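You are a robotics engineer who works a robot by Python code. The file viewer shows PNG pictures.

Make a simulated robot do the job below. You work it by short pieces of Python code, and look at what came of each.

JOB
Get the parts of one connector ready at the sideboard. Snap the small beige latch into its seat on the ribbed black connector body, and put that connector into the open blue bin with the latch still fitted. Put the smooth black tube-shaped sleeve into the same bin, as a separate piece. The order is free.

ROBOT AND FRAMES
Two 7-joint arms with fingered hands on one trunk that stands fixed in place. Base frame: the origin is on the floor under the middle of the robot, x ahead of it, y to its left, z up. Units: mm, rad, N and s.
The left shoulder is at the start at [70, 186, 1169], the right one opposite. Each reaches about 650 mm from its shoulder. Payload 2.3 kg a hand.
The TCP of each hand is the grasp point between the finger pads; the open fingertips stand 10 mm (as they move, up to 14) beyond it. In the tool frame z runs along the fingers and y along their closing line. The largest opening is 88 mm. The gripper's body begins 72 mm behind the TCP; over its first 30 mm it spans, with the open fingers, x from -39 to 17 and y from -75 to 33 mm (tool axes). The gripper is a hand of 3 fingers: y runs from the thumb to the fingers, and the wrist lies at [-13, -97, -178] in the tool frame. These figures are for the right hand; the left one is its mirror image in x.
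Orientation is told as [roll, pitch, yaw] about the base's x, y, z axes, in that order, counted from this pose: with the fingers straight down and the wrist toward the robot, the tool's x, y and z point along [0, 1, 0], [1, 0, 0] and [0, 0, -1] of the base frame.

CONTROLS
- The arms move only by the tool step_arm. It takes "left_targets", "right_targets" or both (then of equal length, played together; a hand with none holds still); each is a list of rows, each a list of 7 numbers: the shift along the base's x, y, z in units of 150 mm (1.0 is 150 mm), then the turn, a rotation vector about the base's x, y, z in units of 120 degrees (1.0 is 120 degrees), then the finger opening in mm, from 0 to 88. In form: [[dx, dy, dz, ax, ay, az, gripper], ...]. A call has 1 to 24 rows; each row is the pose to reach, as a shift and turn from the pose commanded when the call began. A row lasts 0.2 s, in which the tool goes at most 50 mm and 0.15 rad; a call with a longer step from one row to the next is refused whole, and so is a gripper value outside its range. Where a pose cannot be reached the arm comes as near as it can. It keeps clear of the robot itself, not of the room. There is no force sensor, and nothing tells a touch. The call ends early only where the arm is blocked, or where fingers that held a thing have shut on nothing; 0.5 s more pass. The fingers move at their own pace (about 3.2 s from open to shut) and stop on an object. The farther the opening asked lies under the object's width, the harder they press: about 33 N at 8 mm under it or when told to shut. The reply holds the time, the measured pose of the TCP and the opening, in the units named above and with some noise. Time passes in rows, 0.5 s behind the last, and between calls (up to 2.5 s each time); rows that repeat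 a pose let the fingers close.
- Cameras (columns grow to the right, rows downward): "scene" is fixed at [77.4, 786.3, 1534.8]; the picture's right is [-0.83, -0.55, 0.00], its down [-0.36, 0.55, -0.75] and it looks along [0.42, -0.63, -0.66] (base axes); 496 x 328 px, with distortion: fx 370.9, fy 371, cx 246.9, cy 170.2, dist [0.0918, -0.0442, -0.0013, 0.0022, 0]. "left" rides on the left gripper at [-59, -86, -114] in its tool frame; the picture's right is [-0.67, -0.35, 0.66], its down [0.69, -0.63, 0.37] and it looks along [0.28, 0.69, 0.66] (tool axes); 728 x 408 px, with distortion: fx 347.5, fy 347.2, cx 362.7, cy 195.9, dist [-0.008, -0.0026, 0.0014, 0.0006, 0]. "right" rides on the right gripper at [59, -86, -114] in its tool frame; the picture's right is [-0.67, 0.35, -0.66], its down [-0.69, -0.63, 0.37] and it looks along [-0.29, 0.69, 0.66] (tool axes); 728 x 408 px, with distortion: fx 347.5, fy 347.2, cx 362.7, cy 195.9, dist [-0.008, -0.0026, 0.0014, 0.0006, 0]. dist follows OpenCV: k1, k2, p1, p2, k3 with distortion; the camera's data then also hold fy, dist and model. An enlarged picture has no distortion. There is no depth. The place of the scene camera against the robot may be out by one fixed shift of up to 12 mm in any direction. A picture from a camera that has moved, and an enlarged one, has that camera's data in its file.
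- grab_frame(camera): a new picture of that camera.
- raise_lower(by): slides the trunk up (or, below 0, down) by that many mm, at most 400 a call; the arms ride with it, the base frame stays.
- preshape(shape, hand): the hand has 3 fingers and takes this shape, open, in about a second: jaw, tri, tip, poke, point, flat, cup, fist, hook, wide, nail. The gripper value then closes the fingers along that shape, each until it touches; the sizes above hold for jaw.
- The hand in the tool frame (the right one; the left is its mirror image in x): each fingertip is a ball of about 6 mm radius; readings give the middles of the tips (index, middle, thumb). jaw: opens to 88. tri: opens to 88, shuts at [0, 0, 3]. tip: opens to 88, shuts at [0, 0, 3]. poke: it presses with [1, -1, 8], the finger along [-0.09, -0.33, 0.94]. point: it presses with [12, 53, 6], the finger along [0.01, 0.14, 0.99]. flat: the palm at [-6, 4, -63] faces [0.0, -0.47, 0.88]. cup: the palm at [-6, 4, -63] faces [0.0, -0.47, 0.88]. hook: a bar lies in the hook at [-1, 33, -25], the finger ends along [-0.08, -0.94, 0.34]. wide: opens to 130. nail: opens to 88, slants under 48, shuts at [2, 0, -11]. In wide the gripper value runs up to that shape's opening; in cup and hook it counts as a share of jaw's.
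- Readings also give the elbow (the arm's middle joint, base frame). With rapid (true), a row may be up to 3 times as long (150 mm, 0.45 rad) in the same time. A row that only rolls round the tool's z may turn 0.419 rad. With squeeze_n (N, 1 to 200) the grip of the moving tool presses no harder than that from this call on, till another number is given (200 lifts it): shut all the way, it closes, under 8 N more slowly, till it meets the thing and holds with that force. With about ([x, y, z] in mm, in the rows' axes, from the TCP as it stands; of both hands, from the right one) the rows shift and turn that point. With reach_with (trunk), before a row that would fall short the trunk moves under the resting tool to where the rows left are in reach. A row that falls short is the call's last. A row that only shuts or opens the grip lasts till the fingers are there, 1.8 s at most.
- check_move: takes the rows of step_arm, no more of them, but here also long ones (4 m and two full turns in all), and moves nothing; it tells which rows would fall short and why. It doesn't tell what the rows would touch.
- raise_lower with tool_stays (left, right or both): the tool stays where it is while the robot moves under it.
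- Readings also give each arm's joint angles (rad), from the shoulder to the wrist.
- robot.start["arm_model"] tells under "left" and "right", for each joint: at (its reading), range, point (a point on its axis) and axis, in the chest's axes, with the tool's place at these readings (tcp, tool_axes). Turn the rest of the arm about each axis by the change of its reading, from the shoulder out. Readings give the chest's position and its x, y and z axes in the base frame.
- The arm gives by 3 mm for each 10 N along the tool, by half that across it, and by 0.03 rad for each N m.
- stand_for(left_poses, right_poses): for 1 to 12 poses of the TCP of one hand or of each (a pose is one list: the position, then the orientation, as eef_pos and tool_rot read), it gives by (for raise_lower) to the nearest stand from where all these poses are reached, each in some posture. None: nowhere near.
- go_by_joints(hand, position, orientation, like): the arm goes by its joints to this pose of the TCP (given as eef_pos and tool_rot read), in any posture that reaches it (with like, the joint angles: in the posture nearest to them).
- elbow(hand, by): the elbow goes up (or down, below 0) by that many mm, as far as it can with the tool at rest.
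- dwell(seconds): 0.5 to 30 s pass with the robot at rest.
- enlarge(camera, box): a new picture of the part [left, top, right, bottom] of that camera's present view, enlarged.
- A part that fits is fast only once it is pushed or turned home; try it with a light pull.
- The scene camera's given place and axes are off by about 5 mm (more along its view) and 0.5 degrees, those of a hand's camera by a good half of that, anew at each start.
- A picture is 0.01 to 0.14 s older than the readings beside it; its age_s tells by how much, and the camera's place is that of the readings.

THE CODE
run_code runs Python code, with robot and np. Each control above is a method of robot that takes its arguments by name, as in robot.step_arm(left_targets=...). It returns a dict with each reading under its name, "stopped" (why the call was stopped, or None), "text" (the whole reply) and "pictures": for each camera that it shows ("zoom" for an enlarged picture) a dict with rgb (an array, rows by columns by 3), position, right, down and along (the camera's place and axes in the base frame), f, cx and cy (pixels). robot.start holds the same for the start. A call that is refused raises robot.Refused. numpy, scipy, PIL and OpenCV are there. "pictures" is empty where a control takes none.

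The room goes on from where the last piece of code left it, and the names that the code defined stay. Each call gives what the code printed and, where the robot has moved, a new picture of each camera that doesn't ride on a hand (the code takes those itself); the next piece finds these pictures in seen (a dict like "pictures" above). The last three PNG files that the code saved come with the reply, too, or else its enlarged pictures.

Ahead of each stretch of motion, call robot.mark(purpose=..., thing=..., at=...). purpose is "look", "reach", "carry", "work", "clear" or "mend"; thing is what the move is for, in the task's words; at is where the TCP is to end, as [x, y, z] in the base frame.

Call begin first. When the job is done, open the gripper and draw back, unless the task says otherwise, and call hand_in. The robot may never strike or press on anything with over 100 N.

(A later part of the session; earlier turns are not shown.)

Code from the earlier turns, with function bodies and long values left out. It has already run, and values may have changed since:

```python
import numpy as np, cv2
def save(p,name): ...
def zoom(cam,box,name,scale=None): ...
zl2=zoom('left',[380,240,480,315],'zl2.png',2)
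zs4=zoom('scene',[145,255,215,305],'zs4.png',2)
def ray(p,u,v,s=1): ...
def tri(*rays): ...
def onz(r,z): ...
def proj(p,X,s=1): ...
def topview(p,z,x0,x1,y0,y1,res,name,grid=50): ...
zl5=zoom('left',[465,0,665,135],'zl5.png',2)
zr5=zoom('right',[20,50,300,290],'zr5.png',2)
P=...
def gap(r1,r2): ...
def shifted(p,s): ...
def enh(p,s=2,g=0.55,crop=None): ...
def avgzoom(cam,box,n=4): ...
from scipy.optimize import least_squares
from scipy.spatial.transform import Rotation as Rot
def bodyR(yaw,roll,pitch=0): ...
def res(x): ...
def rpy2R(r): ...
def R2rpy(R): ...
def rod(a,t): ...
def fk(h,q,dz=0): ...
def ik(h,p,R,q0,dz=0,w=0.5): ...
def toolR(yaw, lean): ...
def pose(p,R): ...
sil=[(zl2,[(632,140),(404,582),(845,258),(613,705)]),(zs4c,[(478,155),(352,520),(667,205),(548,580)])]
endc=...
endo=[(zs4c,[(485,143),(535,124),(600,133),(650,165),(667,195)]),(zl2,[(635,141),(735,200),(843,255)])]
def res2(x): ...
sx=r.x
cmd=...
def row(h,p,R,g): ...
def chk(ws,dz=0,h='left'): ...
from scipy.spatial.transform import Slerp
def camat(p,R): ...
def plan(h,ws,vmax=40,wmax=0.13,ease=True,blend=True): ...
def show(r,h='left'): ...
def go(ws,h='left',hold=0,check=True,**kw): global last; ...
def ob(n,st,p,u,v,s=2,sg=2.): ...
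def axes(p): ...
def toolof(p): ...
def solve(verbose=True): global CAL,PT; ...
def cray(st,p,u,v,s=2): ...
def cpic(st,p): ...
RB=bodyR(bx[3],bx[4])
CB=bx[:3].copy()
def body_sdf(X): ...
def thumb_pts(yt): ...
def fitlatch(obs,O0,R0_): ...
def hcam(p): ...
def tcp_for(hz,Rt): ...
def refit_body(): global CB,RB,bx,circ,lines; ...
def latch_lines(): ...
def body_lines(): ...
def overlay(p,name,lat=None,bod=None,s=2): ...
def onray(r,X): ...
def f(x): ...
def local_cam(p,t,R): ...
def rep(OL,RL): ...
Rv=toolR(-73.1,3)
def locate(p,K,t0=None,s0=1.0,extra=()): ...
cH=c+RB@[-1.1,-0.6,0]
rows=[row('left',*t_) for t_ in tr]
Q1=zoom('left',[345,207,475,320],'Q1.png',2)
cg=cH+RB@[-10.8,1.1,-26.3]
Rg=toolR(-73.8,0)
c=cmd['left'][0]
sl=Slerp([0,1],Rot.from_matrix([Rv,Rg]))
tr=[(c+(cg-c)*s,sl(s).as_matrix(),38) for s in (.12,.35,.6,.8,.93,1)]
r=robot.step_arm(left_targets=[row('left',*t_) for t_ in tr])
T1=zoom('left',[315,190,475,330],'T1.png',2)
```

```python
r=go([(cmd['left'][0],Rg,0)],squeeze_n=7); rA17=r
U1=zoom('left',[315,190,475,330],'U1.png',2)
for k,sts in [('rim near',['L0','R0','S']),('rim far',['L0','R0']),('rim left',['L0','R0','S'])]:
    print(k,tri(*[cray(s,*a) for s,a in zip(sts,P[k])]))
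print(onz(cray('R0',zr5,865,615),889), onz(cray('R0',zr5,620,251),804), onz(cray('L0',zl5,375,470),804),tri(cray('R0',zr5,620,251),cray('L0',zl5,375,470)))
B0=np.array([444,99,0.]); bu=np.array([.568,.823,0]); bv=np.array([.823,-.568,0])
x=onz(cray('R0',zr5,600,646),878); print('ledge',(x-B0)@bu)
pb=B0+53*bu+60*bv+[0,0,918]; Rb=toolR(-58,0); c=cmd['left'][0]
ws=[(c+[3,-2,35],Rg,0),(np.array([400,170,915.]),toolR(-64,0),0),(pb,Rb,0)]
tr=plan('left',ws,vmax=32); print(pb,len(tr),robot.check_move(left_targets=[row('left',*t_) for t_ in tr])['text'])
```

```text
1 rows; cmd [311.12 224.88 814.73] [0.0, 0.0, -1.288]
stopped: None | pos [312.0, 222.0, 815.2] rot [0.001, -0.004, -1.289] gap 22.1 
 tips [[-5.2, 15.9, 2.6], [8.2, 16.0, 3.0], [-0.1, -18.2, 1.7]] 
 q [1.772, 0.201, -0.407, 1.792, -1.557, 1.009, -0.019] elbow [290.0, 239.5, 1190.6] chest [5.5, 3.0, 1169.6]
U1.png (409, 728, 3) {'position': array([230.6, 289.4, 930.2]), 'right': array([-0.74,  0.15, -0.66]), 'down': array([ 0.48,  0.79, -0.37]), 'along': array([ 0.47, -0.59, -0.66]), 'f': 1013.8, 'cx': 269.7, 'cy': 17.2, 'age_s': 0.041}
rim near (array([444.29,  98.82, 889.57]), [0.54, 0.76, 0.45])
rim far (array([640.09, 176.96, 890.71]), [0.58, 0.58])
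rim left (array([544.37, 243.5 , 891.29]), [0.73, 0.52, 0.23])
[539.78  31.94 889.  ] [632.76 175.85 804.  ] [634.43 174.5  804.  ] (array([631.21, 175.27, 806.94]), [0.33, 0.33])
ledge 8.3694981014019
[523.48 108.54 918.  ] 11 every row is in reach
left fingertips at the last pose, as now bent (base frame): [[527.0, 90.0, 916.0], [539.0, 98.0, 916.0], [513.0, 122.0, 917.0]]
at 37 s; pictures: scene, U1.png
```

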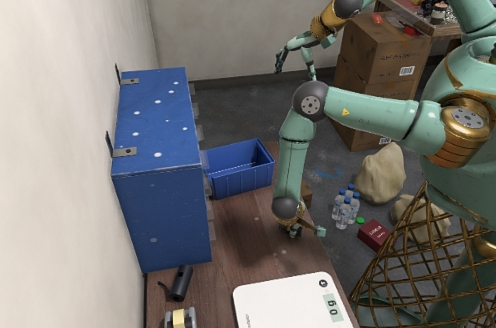

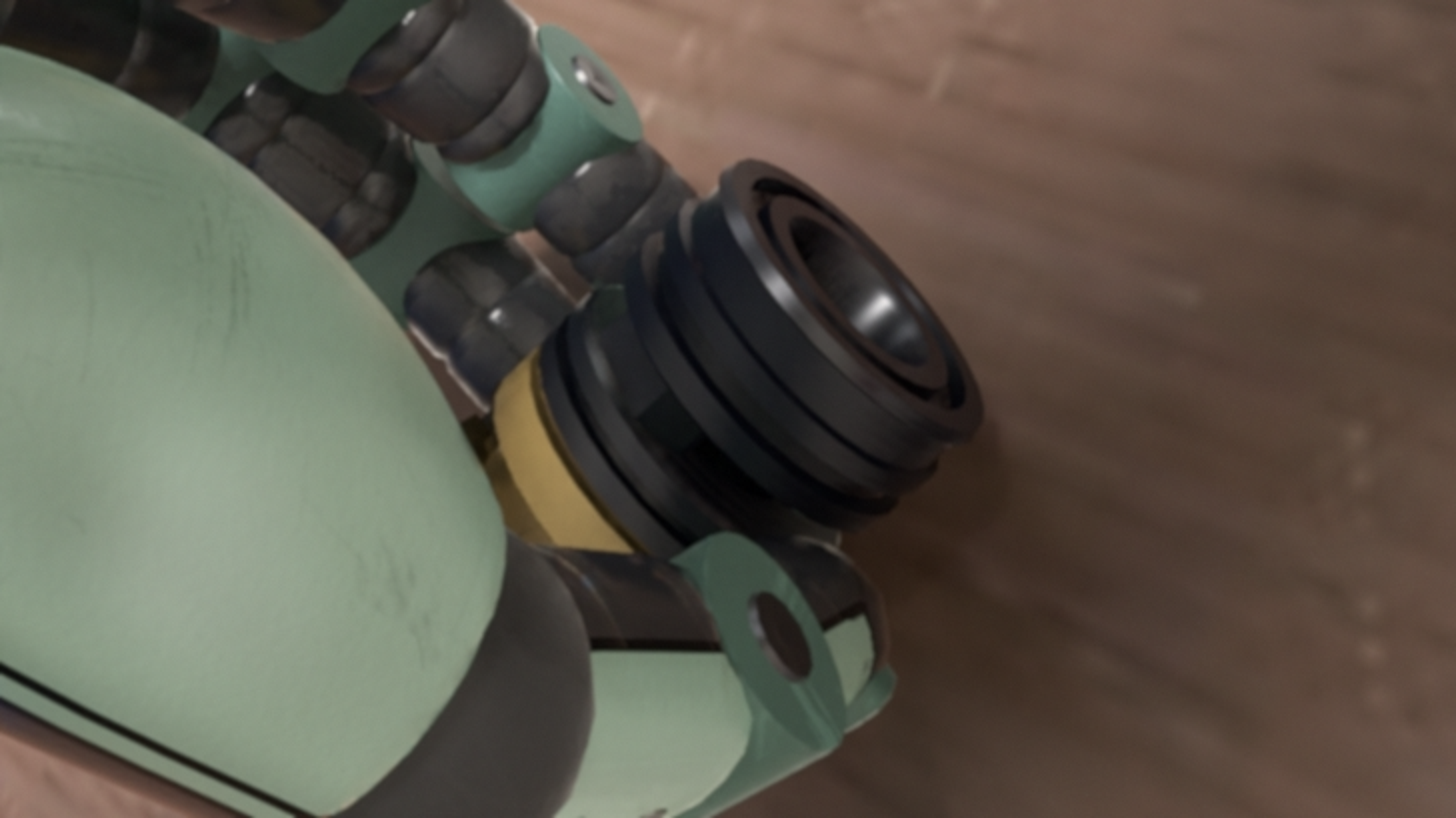

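```python
robot.mark(purpose='carry',thing='ribbed black connector with its latch',at=[523.5,108.5,820])
r=go(ws,vmax=32); rA18=r
V0=robot.grab_frame(camera='left')['pictures']['left']; save(V0,'V0.png')
V1=zoom('right',[0,20,330,300],'V1.png',2)
V2=zoom('scene',[195,120,295,205],'V2.png',2)
```

```text
11 rows; cmd [523.48 108.54 918.  ] [0.0, 0.0, -1.012]
stopped: None | pos [522.7, 107.9, 919.3] rot [0.0, -0.004, -1.013] gap 21.8 
 tips [[-5.2, 15.9, 2.6], [8.2, 16.0, 3.0], [-0.1, -18.2, 1.7]] 
 q [1.806, -0.187, -0.457, 0.951, -1.74, 0.955, 1.353] elbow [296.3, 151.7, 1203.0] chest [7.8, 0.5, 1169.2]
V1.png (409, 728, 3) {'position': array([ 363.3,   69.5, 1217. ]), 'right': array([ 0.35, -0.67,  0.65]), 'down': array([-0.63, -0.69, -0.36]), 'along': array([ 0.69, -0.28, -0.66]), 'f': 497.9, 'cx': 554.4, 'cy': 258.1, 'age_s': 0.045}
V2.png (324, 496, 3) {'position': array([  77.4,  786.3, 1534.8]), 'right': array([-0.83, -0.55,  0.  ]), 'down': array([-0.36,  0.55, -0.75]), 'along': array([ 0.42, -0.63, -0.66]), 'f': 1416.9, 'cx': 255.3, 'cy': 191.4, 'age_s': 0.035}
at 40 s; pictures: scene, V0.png, V1.png, V2.png
```

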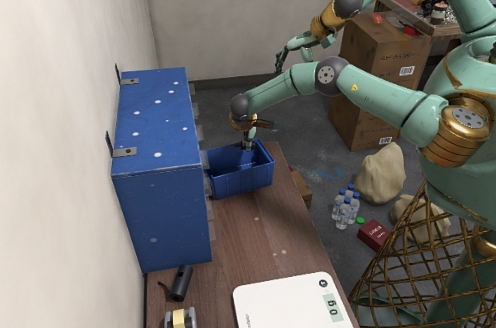

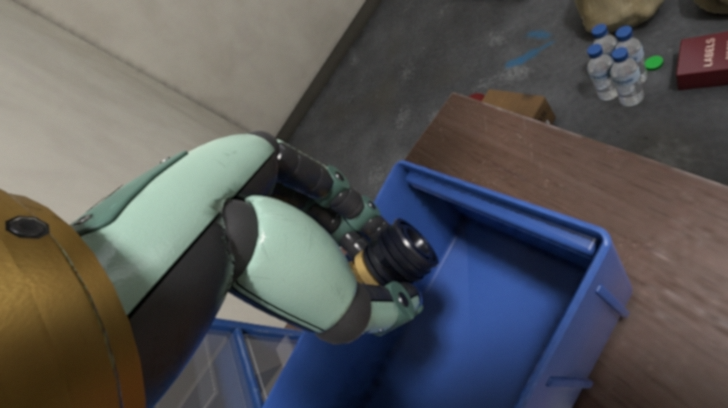

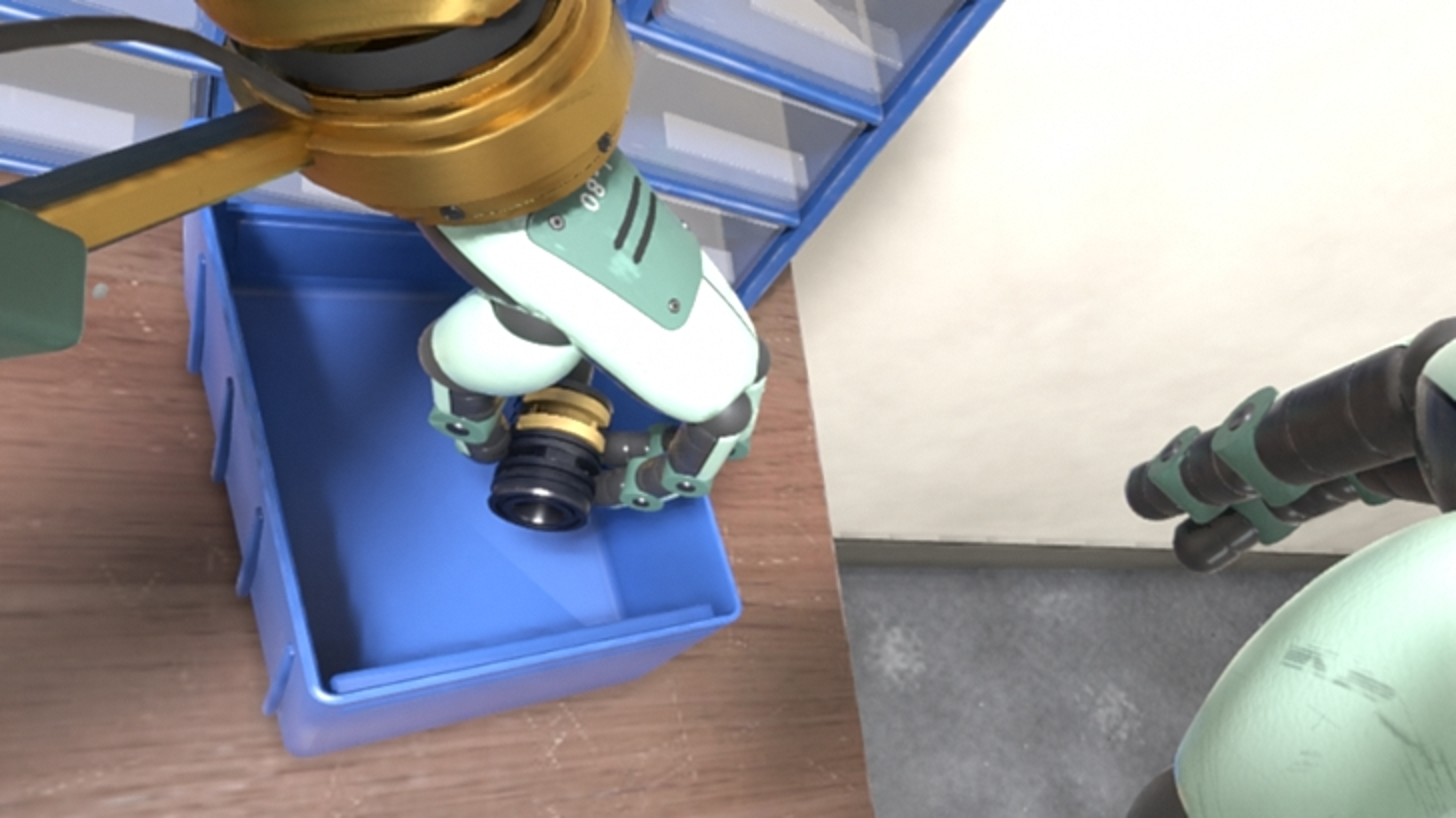

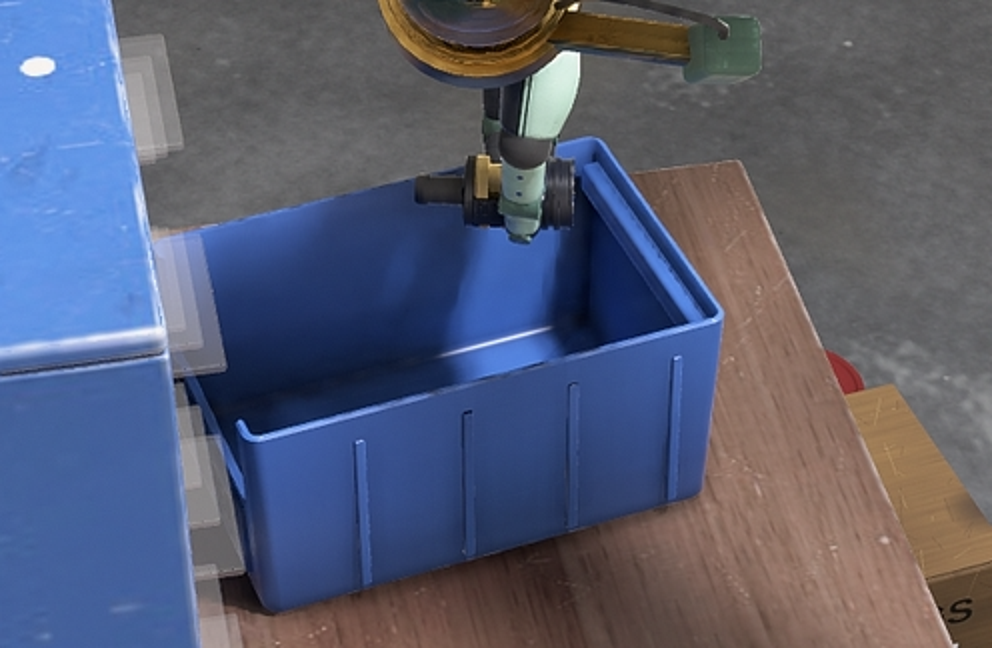

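```python
r=robot.raise_lower(by=-100); show(r); print(r['text'])
cmd['left'][0]=cmd['left'][0]+[0,0,-100]; cmd['right'][0]=cmd['right'][0]+[0,0,-100]
W0=robot.grab_frame(camera='left')['pictures']['left']; save(W0,'W0.png')
W1=zoom('right',[0,0,330,280],'W1.png',2)
```

```text
stopped: None | pos [523.7, 107.7, 819.9] rot [0.0, -0.003, -1.014] gap 21.8 
 tips [[-5.2, 15.9, 2.6], [8.2, 16.0, 3.0], [-0.1, -18.2, 1.7]] 
 q [1.808, -0.18, -0.447, 0.944, -1.758, 0.953, 1.361] elbow [296.2, 155.6, 1102.9] chest [6.2, 0.7, 1069.3]
clock: 41.8
left_eef_pos: [523.7, 107.7, 819.9]
left_tool_rot: [0.0, -0.003, -1.014]
left_finger_gap: 21.8
left_shape: jaw
left_fingertips: [[-5.2, 15.9, 2.6], [8.2, 16.0, 3.0], [-0.1, -18.2, 1.7]]
left_joint angles: [1.808, -0.18, -0.447, 0.944, -1.758, 0.953, 1.361]
left_elbow: [296.2, 155.6, 1102.9]
right_eef_pos: [449.4, 9.7, 1003.1]
right_tool_rot: [-0.001, 0.003, 0.002]
right_finger_gap: 87.8
right_shape: jaw
right_fingertips: [[5.2, 49.0, 1.8], [-9.2, 49.4, 2.4], [-0.4, -49.2, 0.9]]
right_joint angles: [2.501, -0.026, 0.853, 1.529, 1.97, 0.895, -1.836]
right_elbow: [218.7, -163.7, 1242.5]
trunk travel left (down, up): [-627.0, 213.0]
chest position: [6.2, 0.7, 1069.3]
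chest axes: [[1.0, 0.0, -0.0057], [0.0, 1.0, -0.0007], [0.0057, 0.0007, 1.0]]
W1.png (409, 728, 3) {'position': array([ 363.2,   69.1, 1118.3]), 'right': array([ 0.35, -0.67,  0.66]), 'down': array([-0.63, -0.69, -0.36]), 'along': array([ 0.69, -0.28, -0.66]), 'f': 497.2, 'cx': 553.6, 'cy': 287.3, 'age_s': 0.019}
at 42 s; pictures: scene, W0.png, W1.png
```

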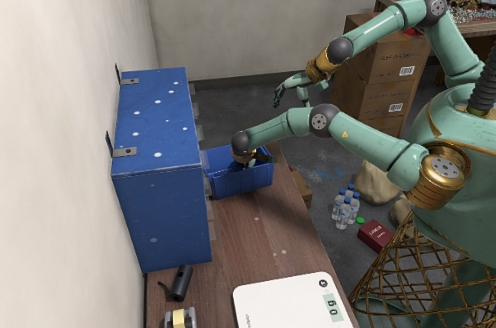

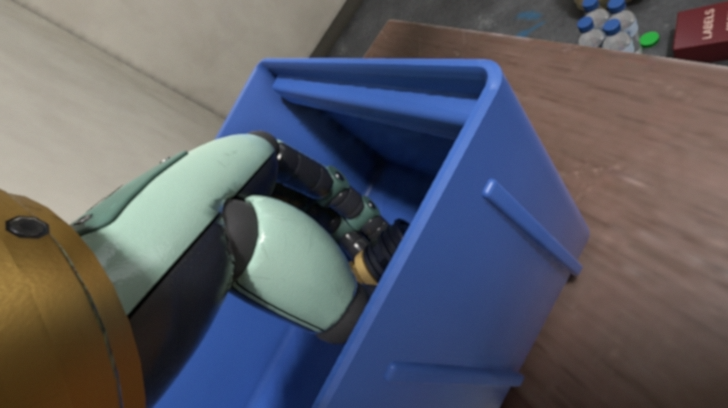

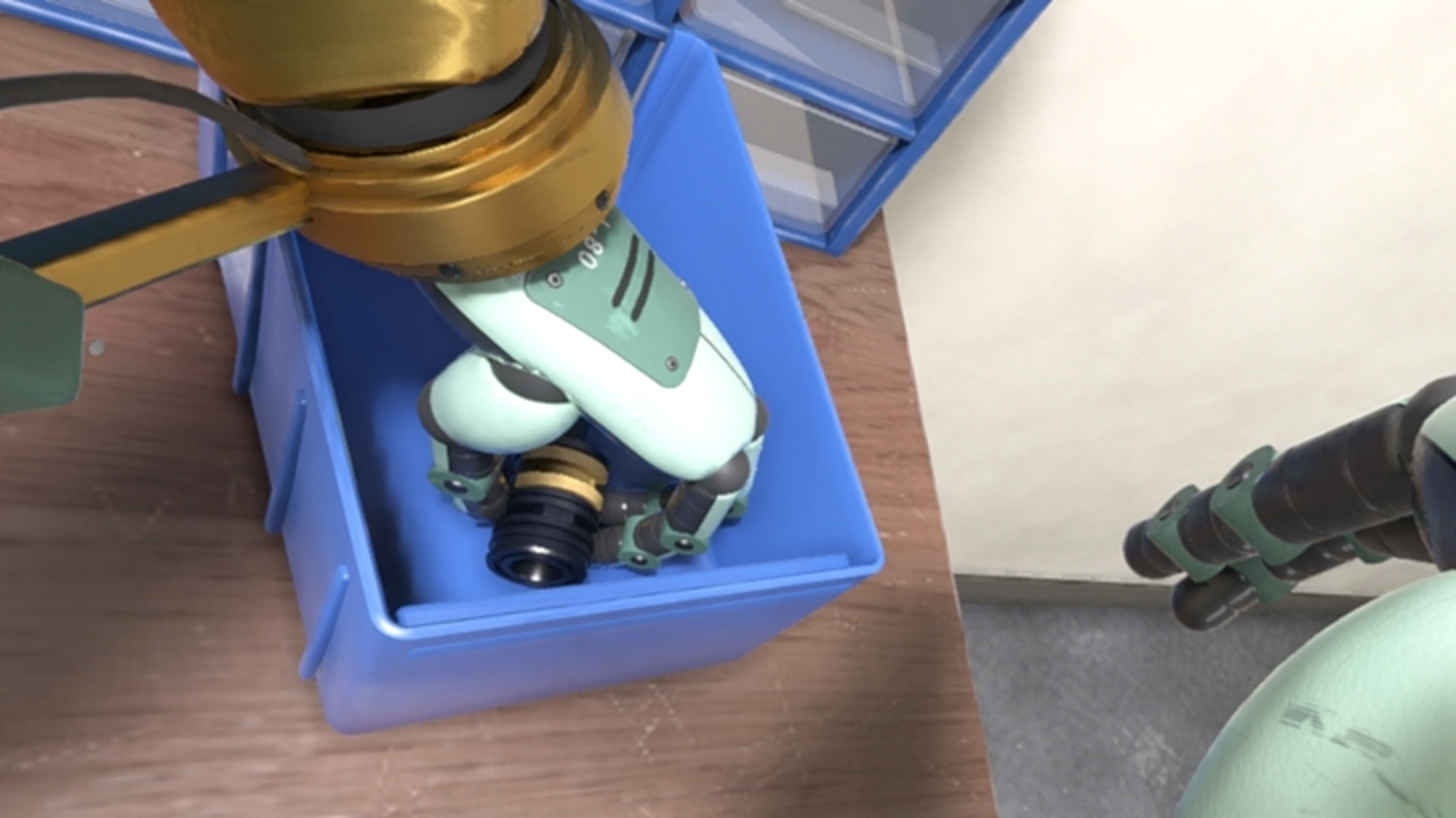

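```python
mm={zl2['f']:cpic('L0',zl2),zs4['f']:cpic('S',zs4)}
sil=[(mm[p['f']],u) for p,u in sil]; endc=[(mm[p['f']],u) for p,u in endc]; endo=[(mm[p['f']],u) for p,u in endo]
r=least_squares(res2,sx); sx=r.x; print(sx,np.degrees(sx[3]),np.std(r.fun)); Rs=bodyR(sx[3],0)
C0=np.array([431,402.5,0]); cn=np.array([.702,.712,0]); cs=np.array([.712,-.702,0])
def hand_spheres(g):
    h=g/2+6.2
    S=[[x,h,3,7] for x in (-5,9)]+[[x,h+8,-10,9] for x in (-5,10)]+[[x,h*.8+17,-27,10] for x in (-5,12)]+[[x,25,-60,12] for x in (-3,12)]+[[8,0,-85,20],[0,-h,2,8],[0,-h-7,-17,10],[0,-h/2-21,-44,11],[0,-25,-65,16],[12,-50,-120,42],[12,-75,-150,32],[12.7,-97,-178,29],[-63,-96,-126,22],[-30,-75,-125,12]]
    return np.array(S,float)
def boxd(Y,lo,hi):
    d=np.maximum(np.array(lo)-Y,Y-np.array(hi)); return np.linalg.norm(np.maximum(d,0),axis=1)+np.minimum(d.max(1),0)
def clear(p,R,g,extra=None):
    S=hand_spheres(g)
    if extra is not None: S=np.vstack([S,extra])
    W=p+S[:,:3]@R.T; Y=(W-C0)@np.c_[cn,cs,[0,0,1]]; Z=(W-B0)@np.c_[bu,bv,[0,0,1]]
    cab=(boxd(Y,[-15,0,0],[152,400,1100])-S[:,3]).min(); wall=(150-Y[:,0]-S[:,3]).min()
    b=min((boxd(Z,lo,hi)-S[:,3]).min() for lo,hi in [([-1,-1,0],[14,118,891]),([174,-1,0],[178,118,891]),([-1,-1,0],[178,3,891]),([-1,114,0],[178,118,891])])
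    return np.round([cab,wall,b])
Rsg=toolR(np.degrees(sx[3])-90,5); gs=sx[:3]-7*Rs[:,0]+[0,0,1.5]; print(gs)
c=cmd['left'][0]
ws=[(c+[0,0,100],Rb,38),(np.array([400,215,920.]),toolR(-35,0),48),(np.array([345,350,905.]),toolR(5,2),48),(np.array([370,445,885.]),toolR(21,5),48),(gs+[-6,0,42],Rsg,48)]
tr=plan('left',ws,vmax=38); print(len(tr))
for t_ in tr: print(t_[0],clear(t_[0],t_[1],max(38,t_[2])))
print(clear(gs,Rsg,48)); print(robot.check_move(left_targets=[row('left',*t_) for t_ in tr[-23:]+[(gs,Rsg,48)]])['text'])
```

```text
[446.07 491.69 819.06   1.99  16.56  35.62] 114.25699458085204 0.1993928514967472
[448.94 485.31 820.56]
19
[523.48 108.54 840.23] [ 64. 229.   5.]
[523.48 108.54 873.57] [ 64. 229.   8.]
[518.99 112.41 904.76] [ 65. 230.  20.]
[499.89 128.88 916.91] [ 70. 235.  16.]
[472.95 152.1  918.82] [ 76. 241.  22.]
[444.89 176.29 919.27] [ 83. 248.  21.]
[418.28 200.51 919.47] [ 89. 254.  46.]
[398.18 224.83 918.53] [ 91. 256.  70.]
[386.04 249.27 916.19] [ 88. 253.  91.]
[376.06 273.75 913.47] [ 76. 241. 112.]
[366.09 298.23 910.75] [ 61. 226. 134.]
[356.12 322.71 908.03] [ 48. 213. 157.]
[349.55 349.07 904.48] [ 31. 196. 179.]
[353.62 381.33 898.35] [ 17. 168. 197.]
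[363.21 415.55 890.98] [ 25. 136. 218.]
[379.24 445.18 882.9 ] [ 38. 103. 236.]
[405.37 464.54 874.12] [ 33.  70. 242.]
[428.23 477.17 867.09] [ 27.  45. 235.]
[442.94 485.31 862.56] [ 22.  29. 227.]
[ 16.  25. 208.]
every row is in reach
left fingertips at the last pose, as now bent (base frame): [[465.0, 486.0, 819.0], [460.0, 498.0, 818.0], [432.0, 476.0, 820.0]]
at 42 s; pictures: scene
```

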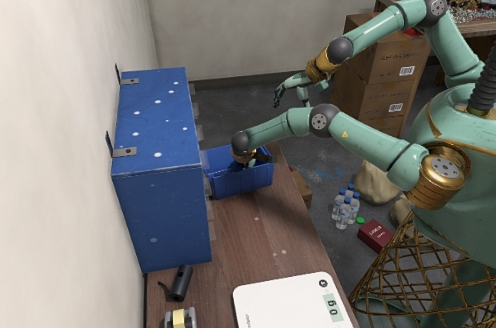

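```python
c=cmd['left'][0]+[0,0,-1.8]
robot.mark(purpose='clear',thing='ribbed black connector with its latch',at=[523.5,108.5,918])
tr=[(c,Rb,0),(c,Rb,36),(c+[0,0,8],Rb,36),(c+[0,0,32],Rb,36),(c+[0,0,68],Rb,36),(c+[0,0,102],Rb,36)]
r=robot.step_arm(left_targets=[row('left',*t_) for t_ in tr]); cmd['left']=list(tr[-1]); show(r); print(r['text'] if r['stopped'] else '')
X0=robot.grab_frame(camera='left')['pictures']['left']
if not r['stopped']:
    robot.mark(purpose='reach',thing='smooth black tube-shaped sleeve',at=[float(v) for v in gs])
    r=go([(np.array([400,215,920.]),toolR(-35,0),48),(np.array([335,350,905.]),toolR(5,2),48),(np.array([360,445,885.]),toolR(21,5),48),(gs+[-4,1,42],Rsg,48)],vmax=38); rA20=r
    X1=robot.grab_frame(camera='left')['pictures']['left']; save(X1,'X1.png')
    X2=zoom('left',[320,140,560,330],'X2.png',2)
X3=zoom('right',[40,60,220,240],'X3.png',2)
```

```text
stopped: None | pos [523.8, 105.8, 919.7] rot [0.001, -0.001, -1.014] gap 35.2 
 tips [[-5.7, 24.2, 3.0], [8.8, 23.7, 3.8], [-0.9, -25.2, 3.1]] 
 q [2.059, -0.23, -0.522, 1.007, -1.829, 1.133, 1.527] elbow [277.8, 146.8, 1155.8] chest [5.9, 0.6, 1069.3]

17 rows; cmd [444.94 486.31 862.56] [-0.087, 0.0, 0.423]
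stopped: None | pos [444.3, 485.6, 863.5] rot [-0.09, 0.003, 0.422] gap 47.5 
 tips [[-4.8, 29.5, 3.5], [8.2, 30.1, 3.6], [-0.5, -30.9, 3.0]] 
 q [2.026, 0.449, -0.831, 1.18, -1.656, 0.716, 1.866] elbow [255.3, 300.8, 1143.7] chest [5.4, 2.0, 1068.5]
X2.png (409, 728, 3) {'position': array([386.4, 407. , 984.3]), 'right': array([-0.02, -0.8 , -0.59]), 'down': array([-0.84,  0.34, -0.42]), 'along': array([ 0.54,  0.49, -0.68]), 'f': 745.2, 'cx': 197.7, 'cy': 120.5, 'age_s': 0.03}
X3.png (409, 728, 3) {'position': array([ 363.6,   68.6, 1117. ]), 'right': array([ 0.35, -0.67,  0.66]), 'down': array([-0.63, -0.69, -0.36]), 'along': array([ 0.69, -0.29, -0.66]), 'f': 778.1, 'cx': 866.3, 'cy': 309.8, 'age_s': 0.033}
at 49 s; pictures: scene, X1.png, X2.png, X3.png
```

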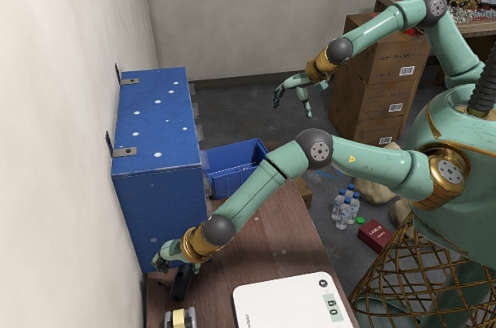

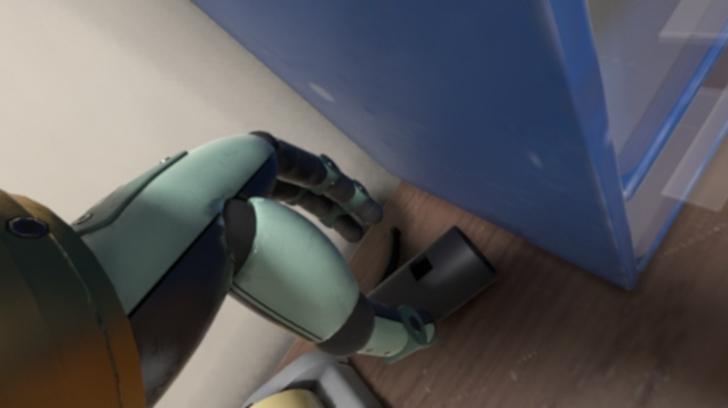

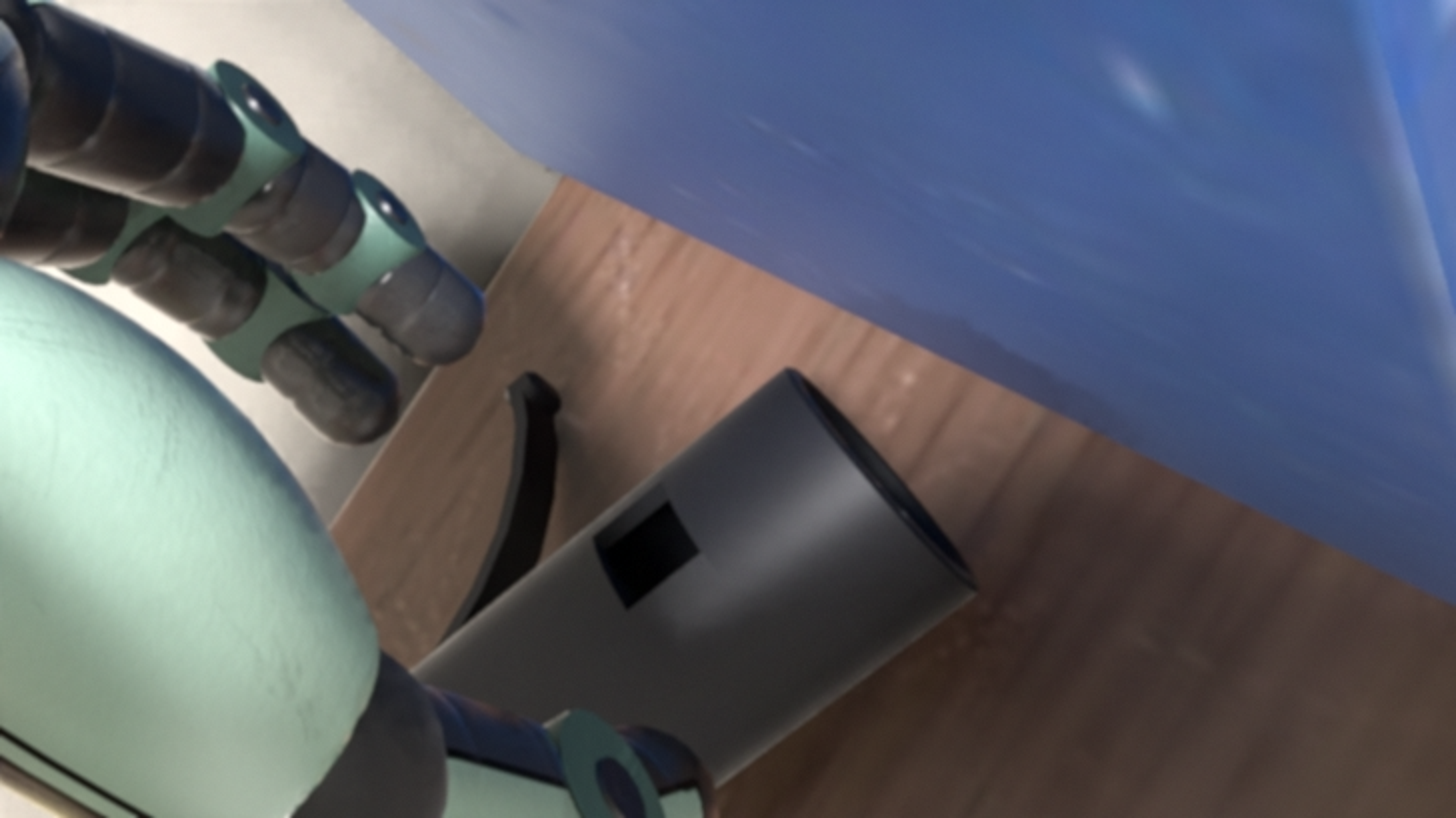

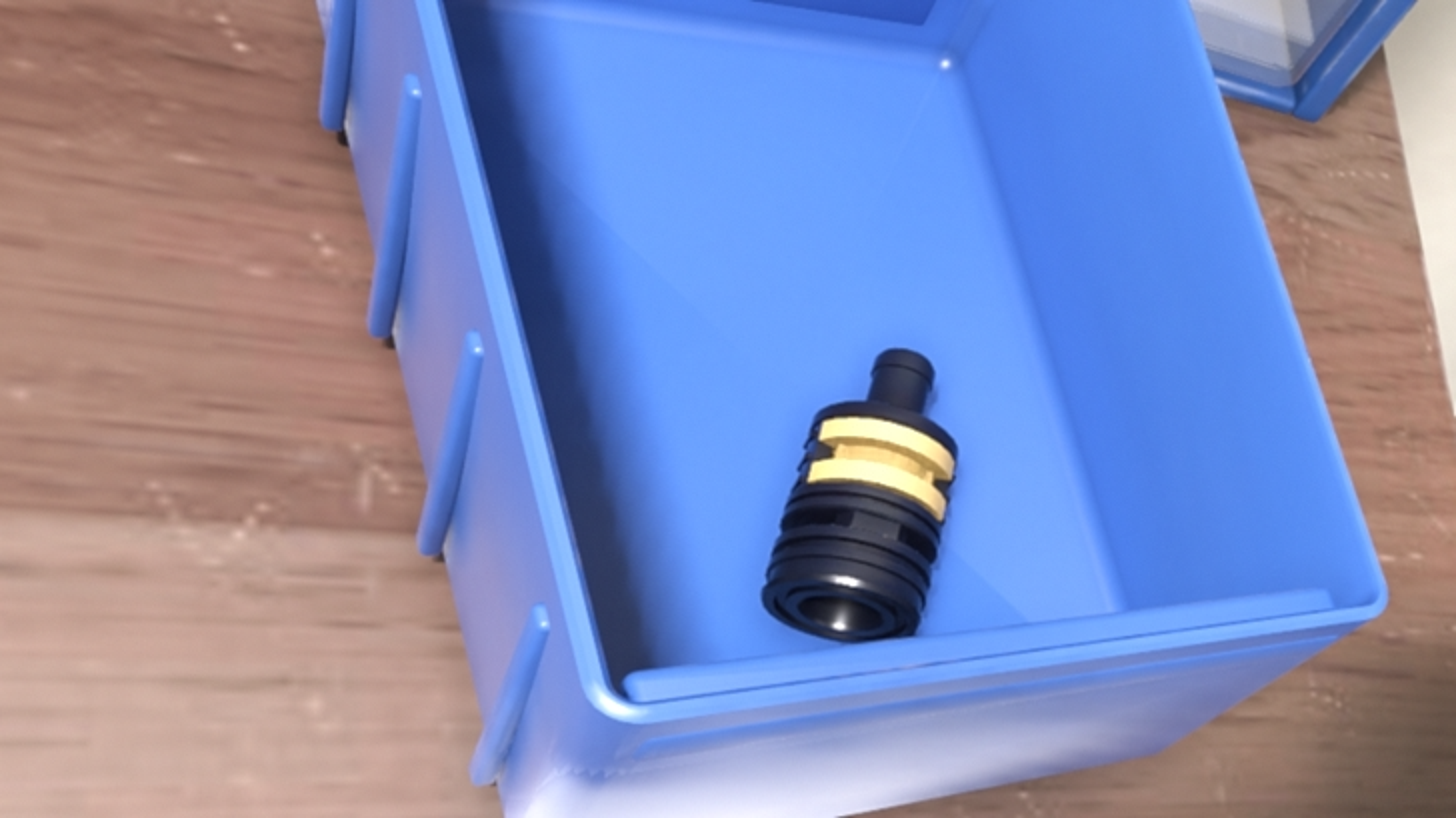

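```python
X2c=hcam(X2)
sil.append((X2c,[(785,369),(600,518),(412,670),(976,594),(850,686),(718,785)])); endo.append((X2c,[(786,369),(820,425),(870,485),(930,552),(975,591)]))
r=least_squares(res2,sx); sx=r.x; print(sx,np.degrees(sx[3]),np.std(r.fun)); Rs=bodyR(sx[3],0)
t,R=toolof(X1); print(t,cmd['left'][0])
print(Rs.T@(tri(ray(X2c,508,394,2),cray('L0',zl2,415,272),cray('S',zs4,229,344))[0]-sx[:3]))
for uv in [(524,450),(513,520),(490,575),(467,618)]: print([Rs.T@(onz(ray(X2c,*uv,2),z)-sx[:3]) for z in (812,818)])
for uv in [(905,362),(842,605)]:
    q=dict(X3); x=onz(ray(X3,*uv,2),818); print((x-B0)@bu,(x-B0)@bv)
x=onz(ray(X3,615,708,2),890); print((x-B0)@bu,(x-B0)@bv)
```

```text
[445.6  492.06 819.6    1.99  16.73  35.18] 114.05453536124159 0.3737779446437443
[444.93 486.68 865.57] [444.94 486.31 862.56]
[  0.68 -50.02  -5.7 ]
[array([  5.49, -42.28,  -7.6 ]), array([  3.56, -37.87,  -1.6 ])]
[array([ 12.29, -33.86,  -7.6 ]), array([ 10.14, -29.74,  -1.6 ])]
[array([ 19.46, -29.02,  -7.6 ]), array([ 17.07, -25.06,  -1.6 ])]
[array([ 25.71, -25.82,  -7.6 ]), array([ 23.1 , -21.97,  -1.6 ])]
85.96996790791003 76.47221596016787
35.79022746057819 52.76211311544677
-0.1878743500613964 -0.5785060063037206
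at 49 s; pictures: none, as the robot has not moved
```

```python
gs=sx[:3]-7.5*Rs[:,0]; gs[2]=819.4; c=cmd['left'][0]
tr=[(c+(gs-c)*np.array(s),Rsg,48) for s in ([.5,.5,.2],[1,1,.5],[1,1,.8],[1,1,1])]+[(gs,Rsg,48),(gs,Rsg,0)]
r=robot.step_arm(left_targets=[row('left',*t_) for t_ in tr],squeeze_n=7.5); cmd['left']=list(tr[-1]); show(r); print(r['text'] if r['stopped'] else '')
Y1=zoom('left',[280,140,520,350],'Y1.png',2)
Y2=zoom('scene',[140,255,220,310],'Y2.png',2)
```

```text
stopped: None | pos [448.4, 485.3, 820.2] rot [-0.09, 0.003, 0.422] gap 28.2 
 tips [[-4.8, 19.1, 3.2], [10.8, 19.9, 2.8], [0.7, -21.5, 2.6]] 
 q [1.887, 0.499, -0.728, 1.103, -1.571, 0.656, 1.794] elbow [259.8, 308.6, 1111.6] chest [5.4, 2.0, 1068.5]

Y1.png (409, 728, 3) {'position': array([389. , 406.6, 940.4]), 'right': array([-0.02, -0.8 , -0.59]), 'down': array([-0.84,  0.34, -0.42]), 'along': array([ 0.54,  0.49, -0.68]), 'f': 674.6, 'cx': 291.3, 'cy': 108.9, 'age_s': 0.036}
Y2.png (324, 496, 3) {'position': array([  77.4,  786.3, 1534.8]), 'right': array([-0.83, -0.55,  0.  ]), 'down': array([-0.36,  0.55, -0.75]), 'along': array([ 0.42, -0.63, -0.66]), 'f': 2218.6, 'cx': 644.9, 'cy': -503.0, 'age_s': 0.029}
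at 52 s; pictures: scene, Y1.png, Y2.png
```

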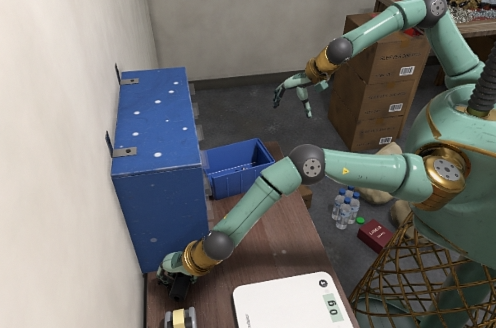

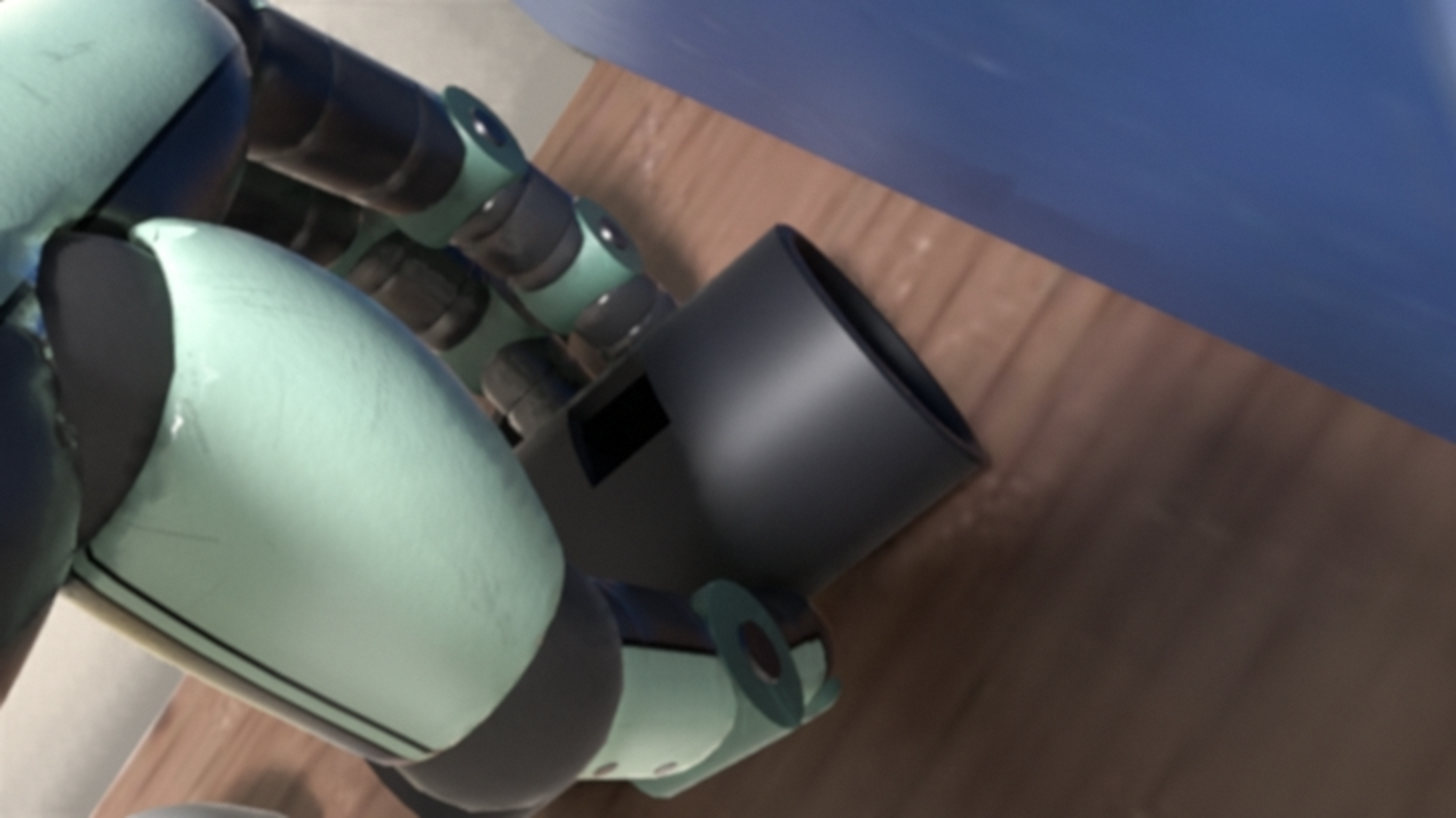

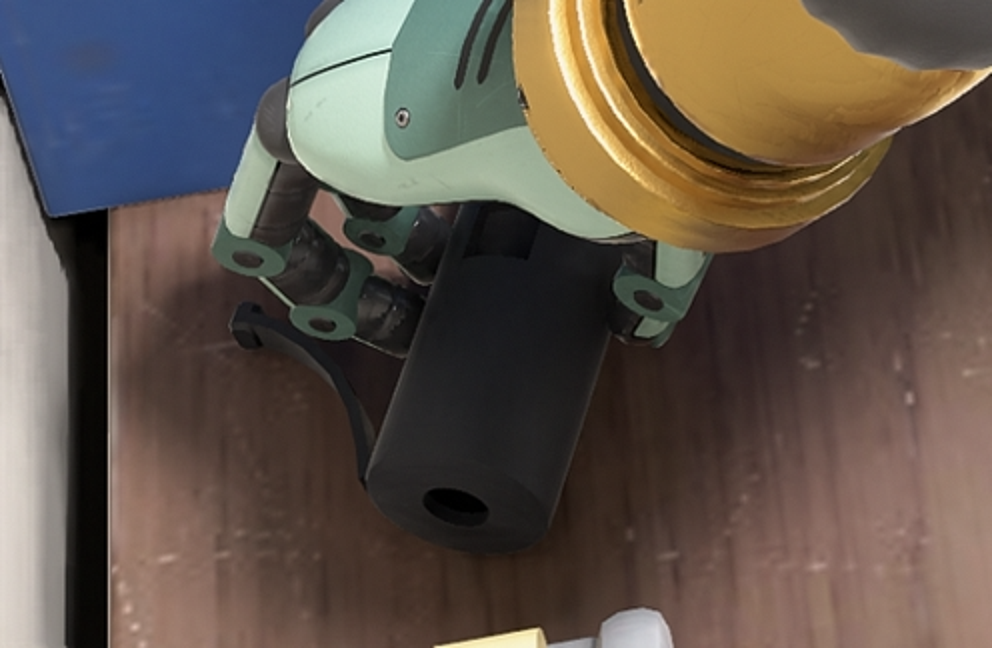

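```python
ex=np.array([[x,-1,3,17] for x in (-12,0,15,27)]+[[x,-1+17*np.cos(a),3+17*np.sin(a),0] for x in (-28,43) for a in np.linspace(0,6.28,9)]+[[8,49,11,5],[20,33,9,4]],float)
Rb2=toolR(-27,3); pb2=B0+121*bu+55*bv+[0,0,821.5]; print(pb2)
for z in (0,30,60,100): print(clear(pb2+[0,0,z],Rb2,30,ex),clear(pb2+[0,0,z],Rb2,42))
c=cmd['left'][0]
ws=[(c+[-3,2,36],Rsg,0),(np.array([352,445,880.]),toolR(20,5),0),(np.array([328,350,905.]),toolR(4,4),0),(np.array([400,235,928.]),toolR(-22,3),0),(pb2*[1,1,0]+[0,0,928],Rb2,0)]
tr=plan('left',ws,vmax=34); print(len(tr))
for t_ in tr: print(t_[0],clear(t_[0],t_[1],30,ex))
print(robot.check_move(left_targets=[row('left',*t_) for t_ in tr+[(pb2,Rb2,0)]])['text'])
robot.mark(purpose='carry',thing='smooth black tube-shaped sleeve',at=[float(v) for v in pb2])
r=go(ws[:1],vmax=18)
Z1=zoom('left',[280,140,520,350],'Z1.png',2)
Z2=zoom('scene',[135,245,220,305],'Z2.png',2)
```

```text
[557.99 167.34 821.5 ]
[ 18. 183.   6.] [ 19. 184.   6.]
[ 18. 183.   6.] [ 19. 184.   7.]
[ 18. 183.   6.] [ 19. 184.   9.]
[ 18. 183.  14.] [ 19. 184.  30.]
18
[444.82 485.07 837.14] [ 16.  28. 216.]
[430.46 480.   855.58] [ 23.  42. 230.]
[404.19 468.52 866.29] [ 33.  69. 232.]
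[375.75 454.46 874.04] [ 44.  99. 236.]
[353.56 435.19 881.93] [ 48. 129. 236.]
[342.35 406.79 890.05] [ 39. 159. 226.]
[335.37 375.75 898.16] [ 33. 188. 211.]
[335.24 345.63 905.55] [ 47. 212. 189.]
[348.45 317.34 911.53] [ 61. 226. 159.]
[365.81 289.61 917.08] [ 67. 232. 126.]
[383.24 261.98 922.59] [ 73. 238.  95.]
[403.47 237.45 926.92] [ 76. 241.  64.]
[431.42 221.55 928.  ] [ 68. 233.  36.]
[461.92 208.48 928.  ] [ 56. 221.  21.]
[492.42 195.42 928.  ] [ 44. 209.  20.]
[521.39 183.02 928.  ] [ 32. 197.  16.]
[543.66 173.48 928.  ] [ 23. 188.  21.]
[557.99 167.34 928.  ] [ 18. 183.  19.]
every row is in reach
left fingertips at the last pose, as now bent (base frame): [[572.0, 153.0, 819.0], [580.0, 166.0, 819.0], [538.0, 176.0, 819.0]]
4 rows; cmd [445.65 487.21 855.4 ] [-0.087, 0.0, 0.423]
stopped: None | pos [444.7, 486.8, 856.4] rot [-0.09, 0.003, 0.42] gap 27.6 
 tips [[-6.0, 19.3, 3.4], [10.2, 18.8, 2.7], [0.7, -23.9, 3.4]] 
 q [1.997, 0.457, -0.82, 1.162, -1.635, 0.714, 1.855] elbow [254.0, 299.3, 1136.4] chest [5.4, 2.0, 1068.5]
Z1.png (409, 728, 3) {'position': array([386.9, 406.6, 976.3]), 'right': array([-0.02, -0.81, -0.59]), 'down': array([-0.84,  0.34, -0.42]), 'along': array([ 0.54,  0.49, -0.69]), 'f': 674.6, 'cx': 291.3, 'cy': 108.9, 'age_s': 0.038}
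Z2.png (324, 496, 3) {'position': array([  77.4,  786.3, 1534.8]), 'right': array([-0.83, -0.55,  0.  ]), 'down': array([-0.36,  0.55, -0.75]), 'along': array([ 0.42, -0.63, -0.66]), 'f': 2028.4, 'cx': 624.4, 'cy': -405.6, 'age_s': 0.032}
at 53 s; pictures: scene, Z1.png, Z2.png
```

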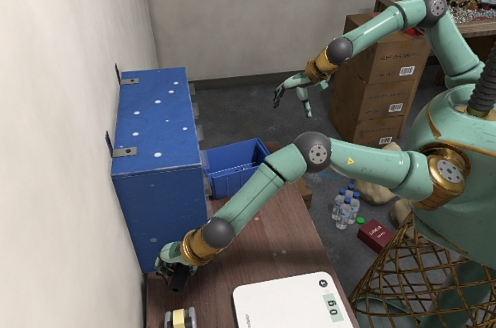

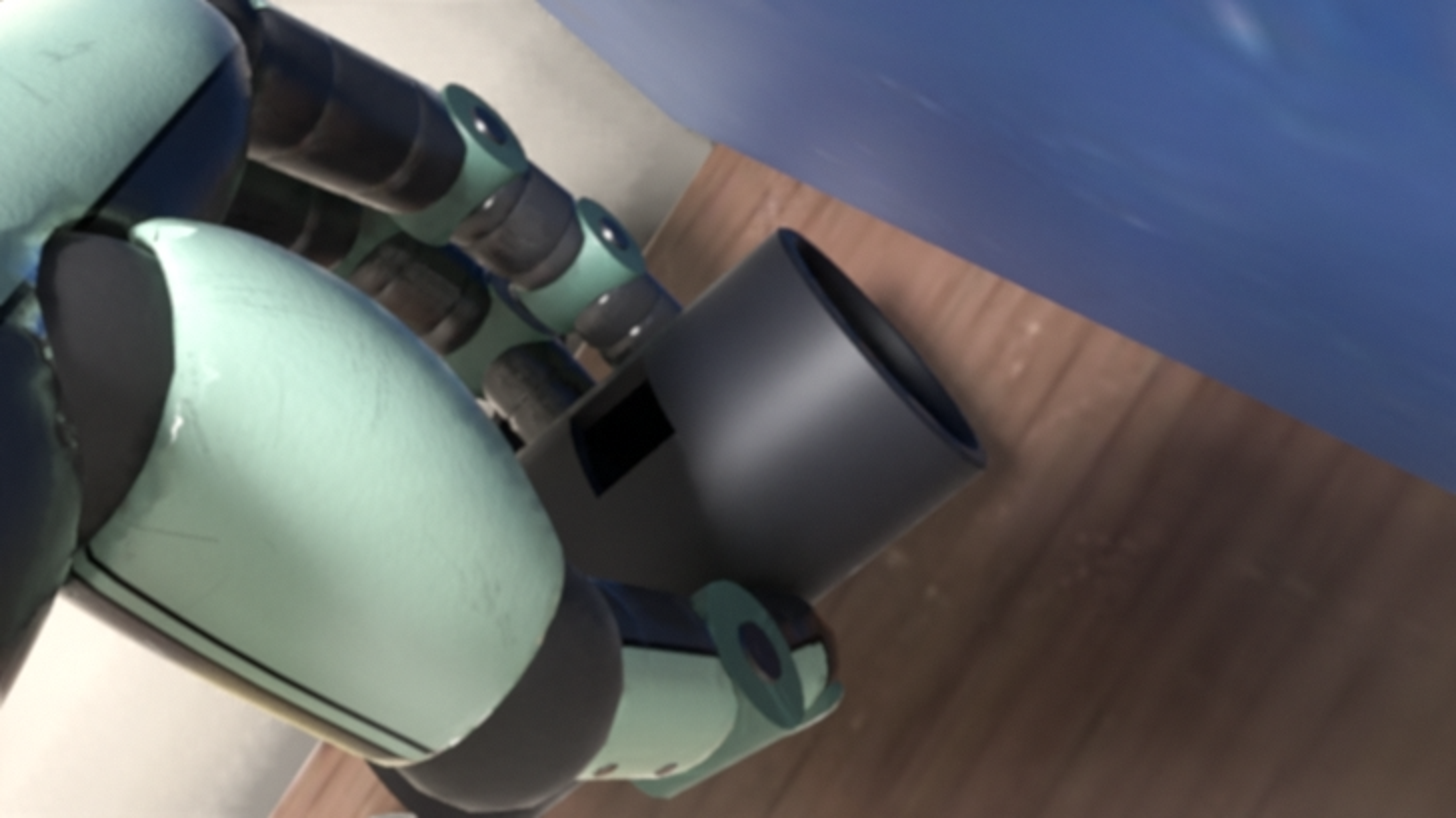

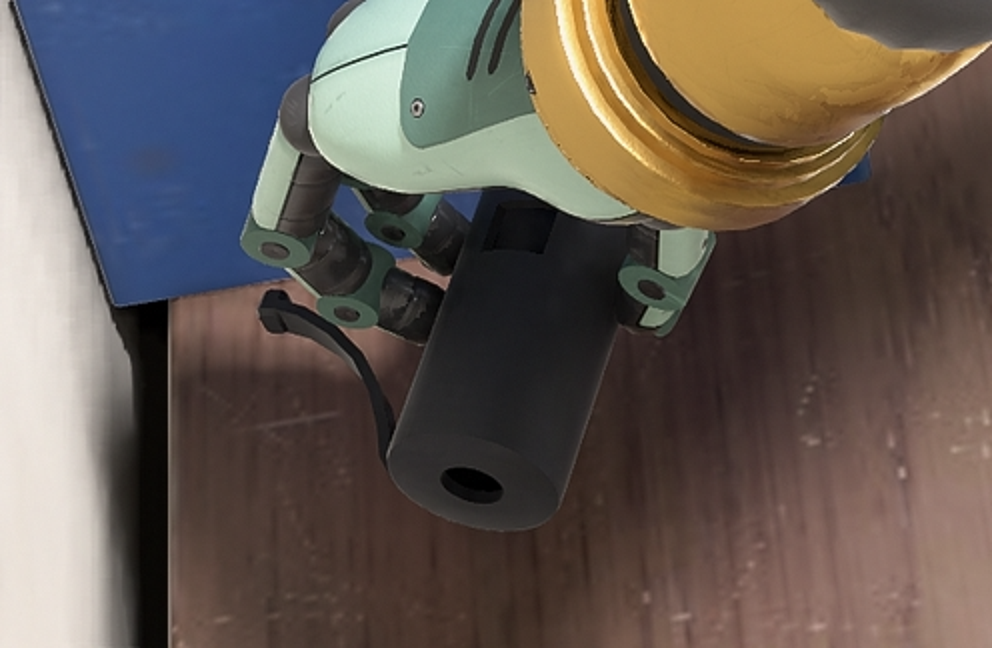

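```python
r=go(ws[1:],vmax=34)
Z3=robot.grab_frame(camera='left')['pictures']['left']; save(Z3,'Z3.png'); t,R=toolof(Z3); print(t,(t-B0)@bu,(t-B0)@bv,clear(t-[0,0,60],R,30,ex))
Z4=zoom('right',[0,0,330,280],'Z4.png',2)
Z5=zoom('scene',[180,115,290,205],'Z5.png',2)
```

```text
17 rows; cmd [557.99 167.34 928.  ] [-0.052, 0.0, -0.471]
stopped: None | pos [557.9, 165.8, 928.9] rot [-0.053, -0.005, -0.468] gap 27.6 
 tips [[-6.0, 19.3, 3.4], [10.2, 18.8, 2.7], [0.7, -23.9, 3.4]] 
 q [2.061, -0.168, -0.592, 0.997, -1.852, 0.927, 1.965] elbow [279.6, 162.6, 1158.7] chest [6.3, 1.2, 1069.0]
[556.33 166.32 928.9 ] 119.20998827425701 54.20479864128617 [ 20. 185.   7.]
Z4.png (409, 728, 3) {'position': array([ 363.5,   68.6, 1116.9]), 'right': array([ 0.35, -0.67,  0.66]), 'down': array([-0.63, -0.69, -0.36]), 'along': array([ 0.69, -0.29, -0.66]), 'f': 497.2, 'cx': 553.6, 'cy': 287.3, 'age_s': 0.035}
Z5.png (324, 496, 3) {'position': array([  77.4,  786.3, 1534.8]), 'right': array([-0.83, -0.55,  0.  ]), 'down': array([-0.36,  0.55, -0.75]), 'along': array([ 0.42, -0.63, -0.66]), 'f': 1339.3, 'cx': 290.8, 'cy': 198.6, 'age_s': 0.025}
at 57 s; pictures: scene, Z3.png, Z4.png, Z5.png
```

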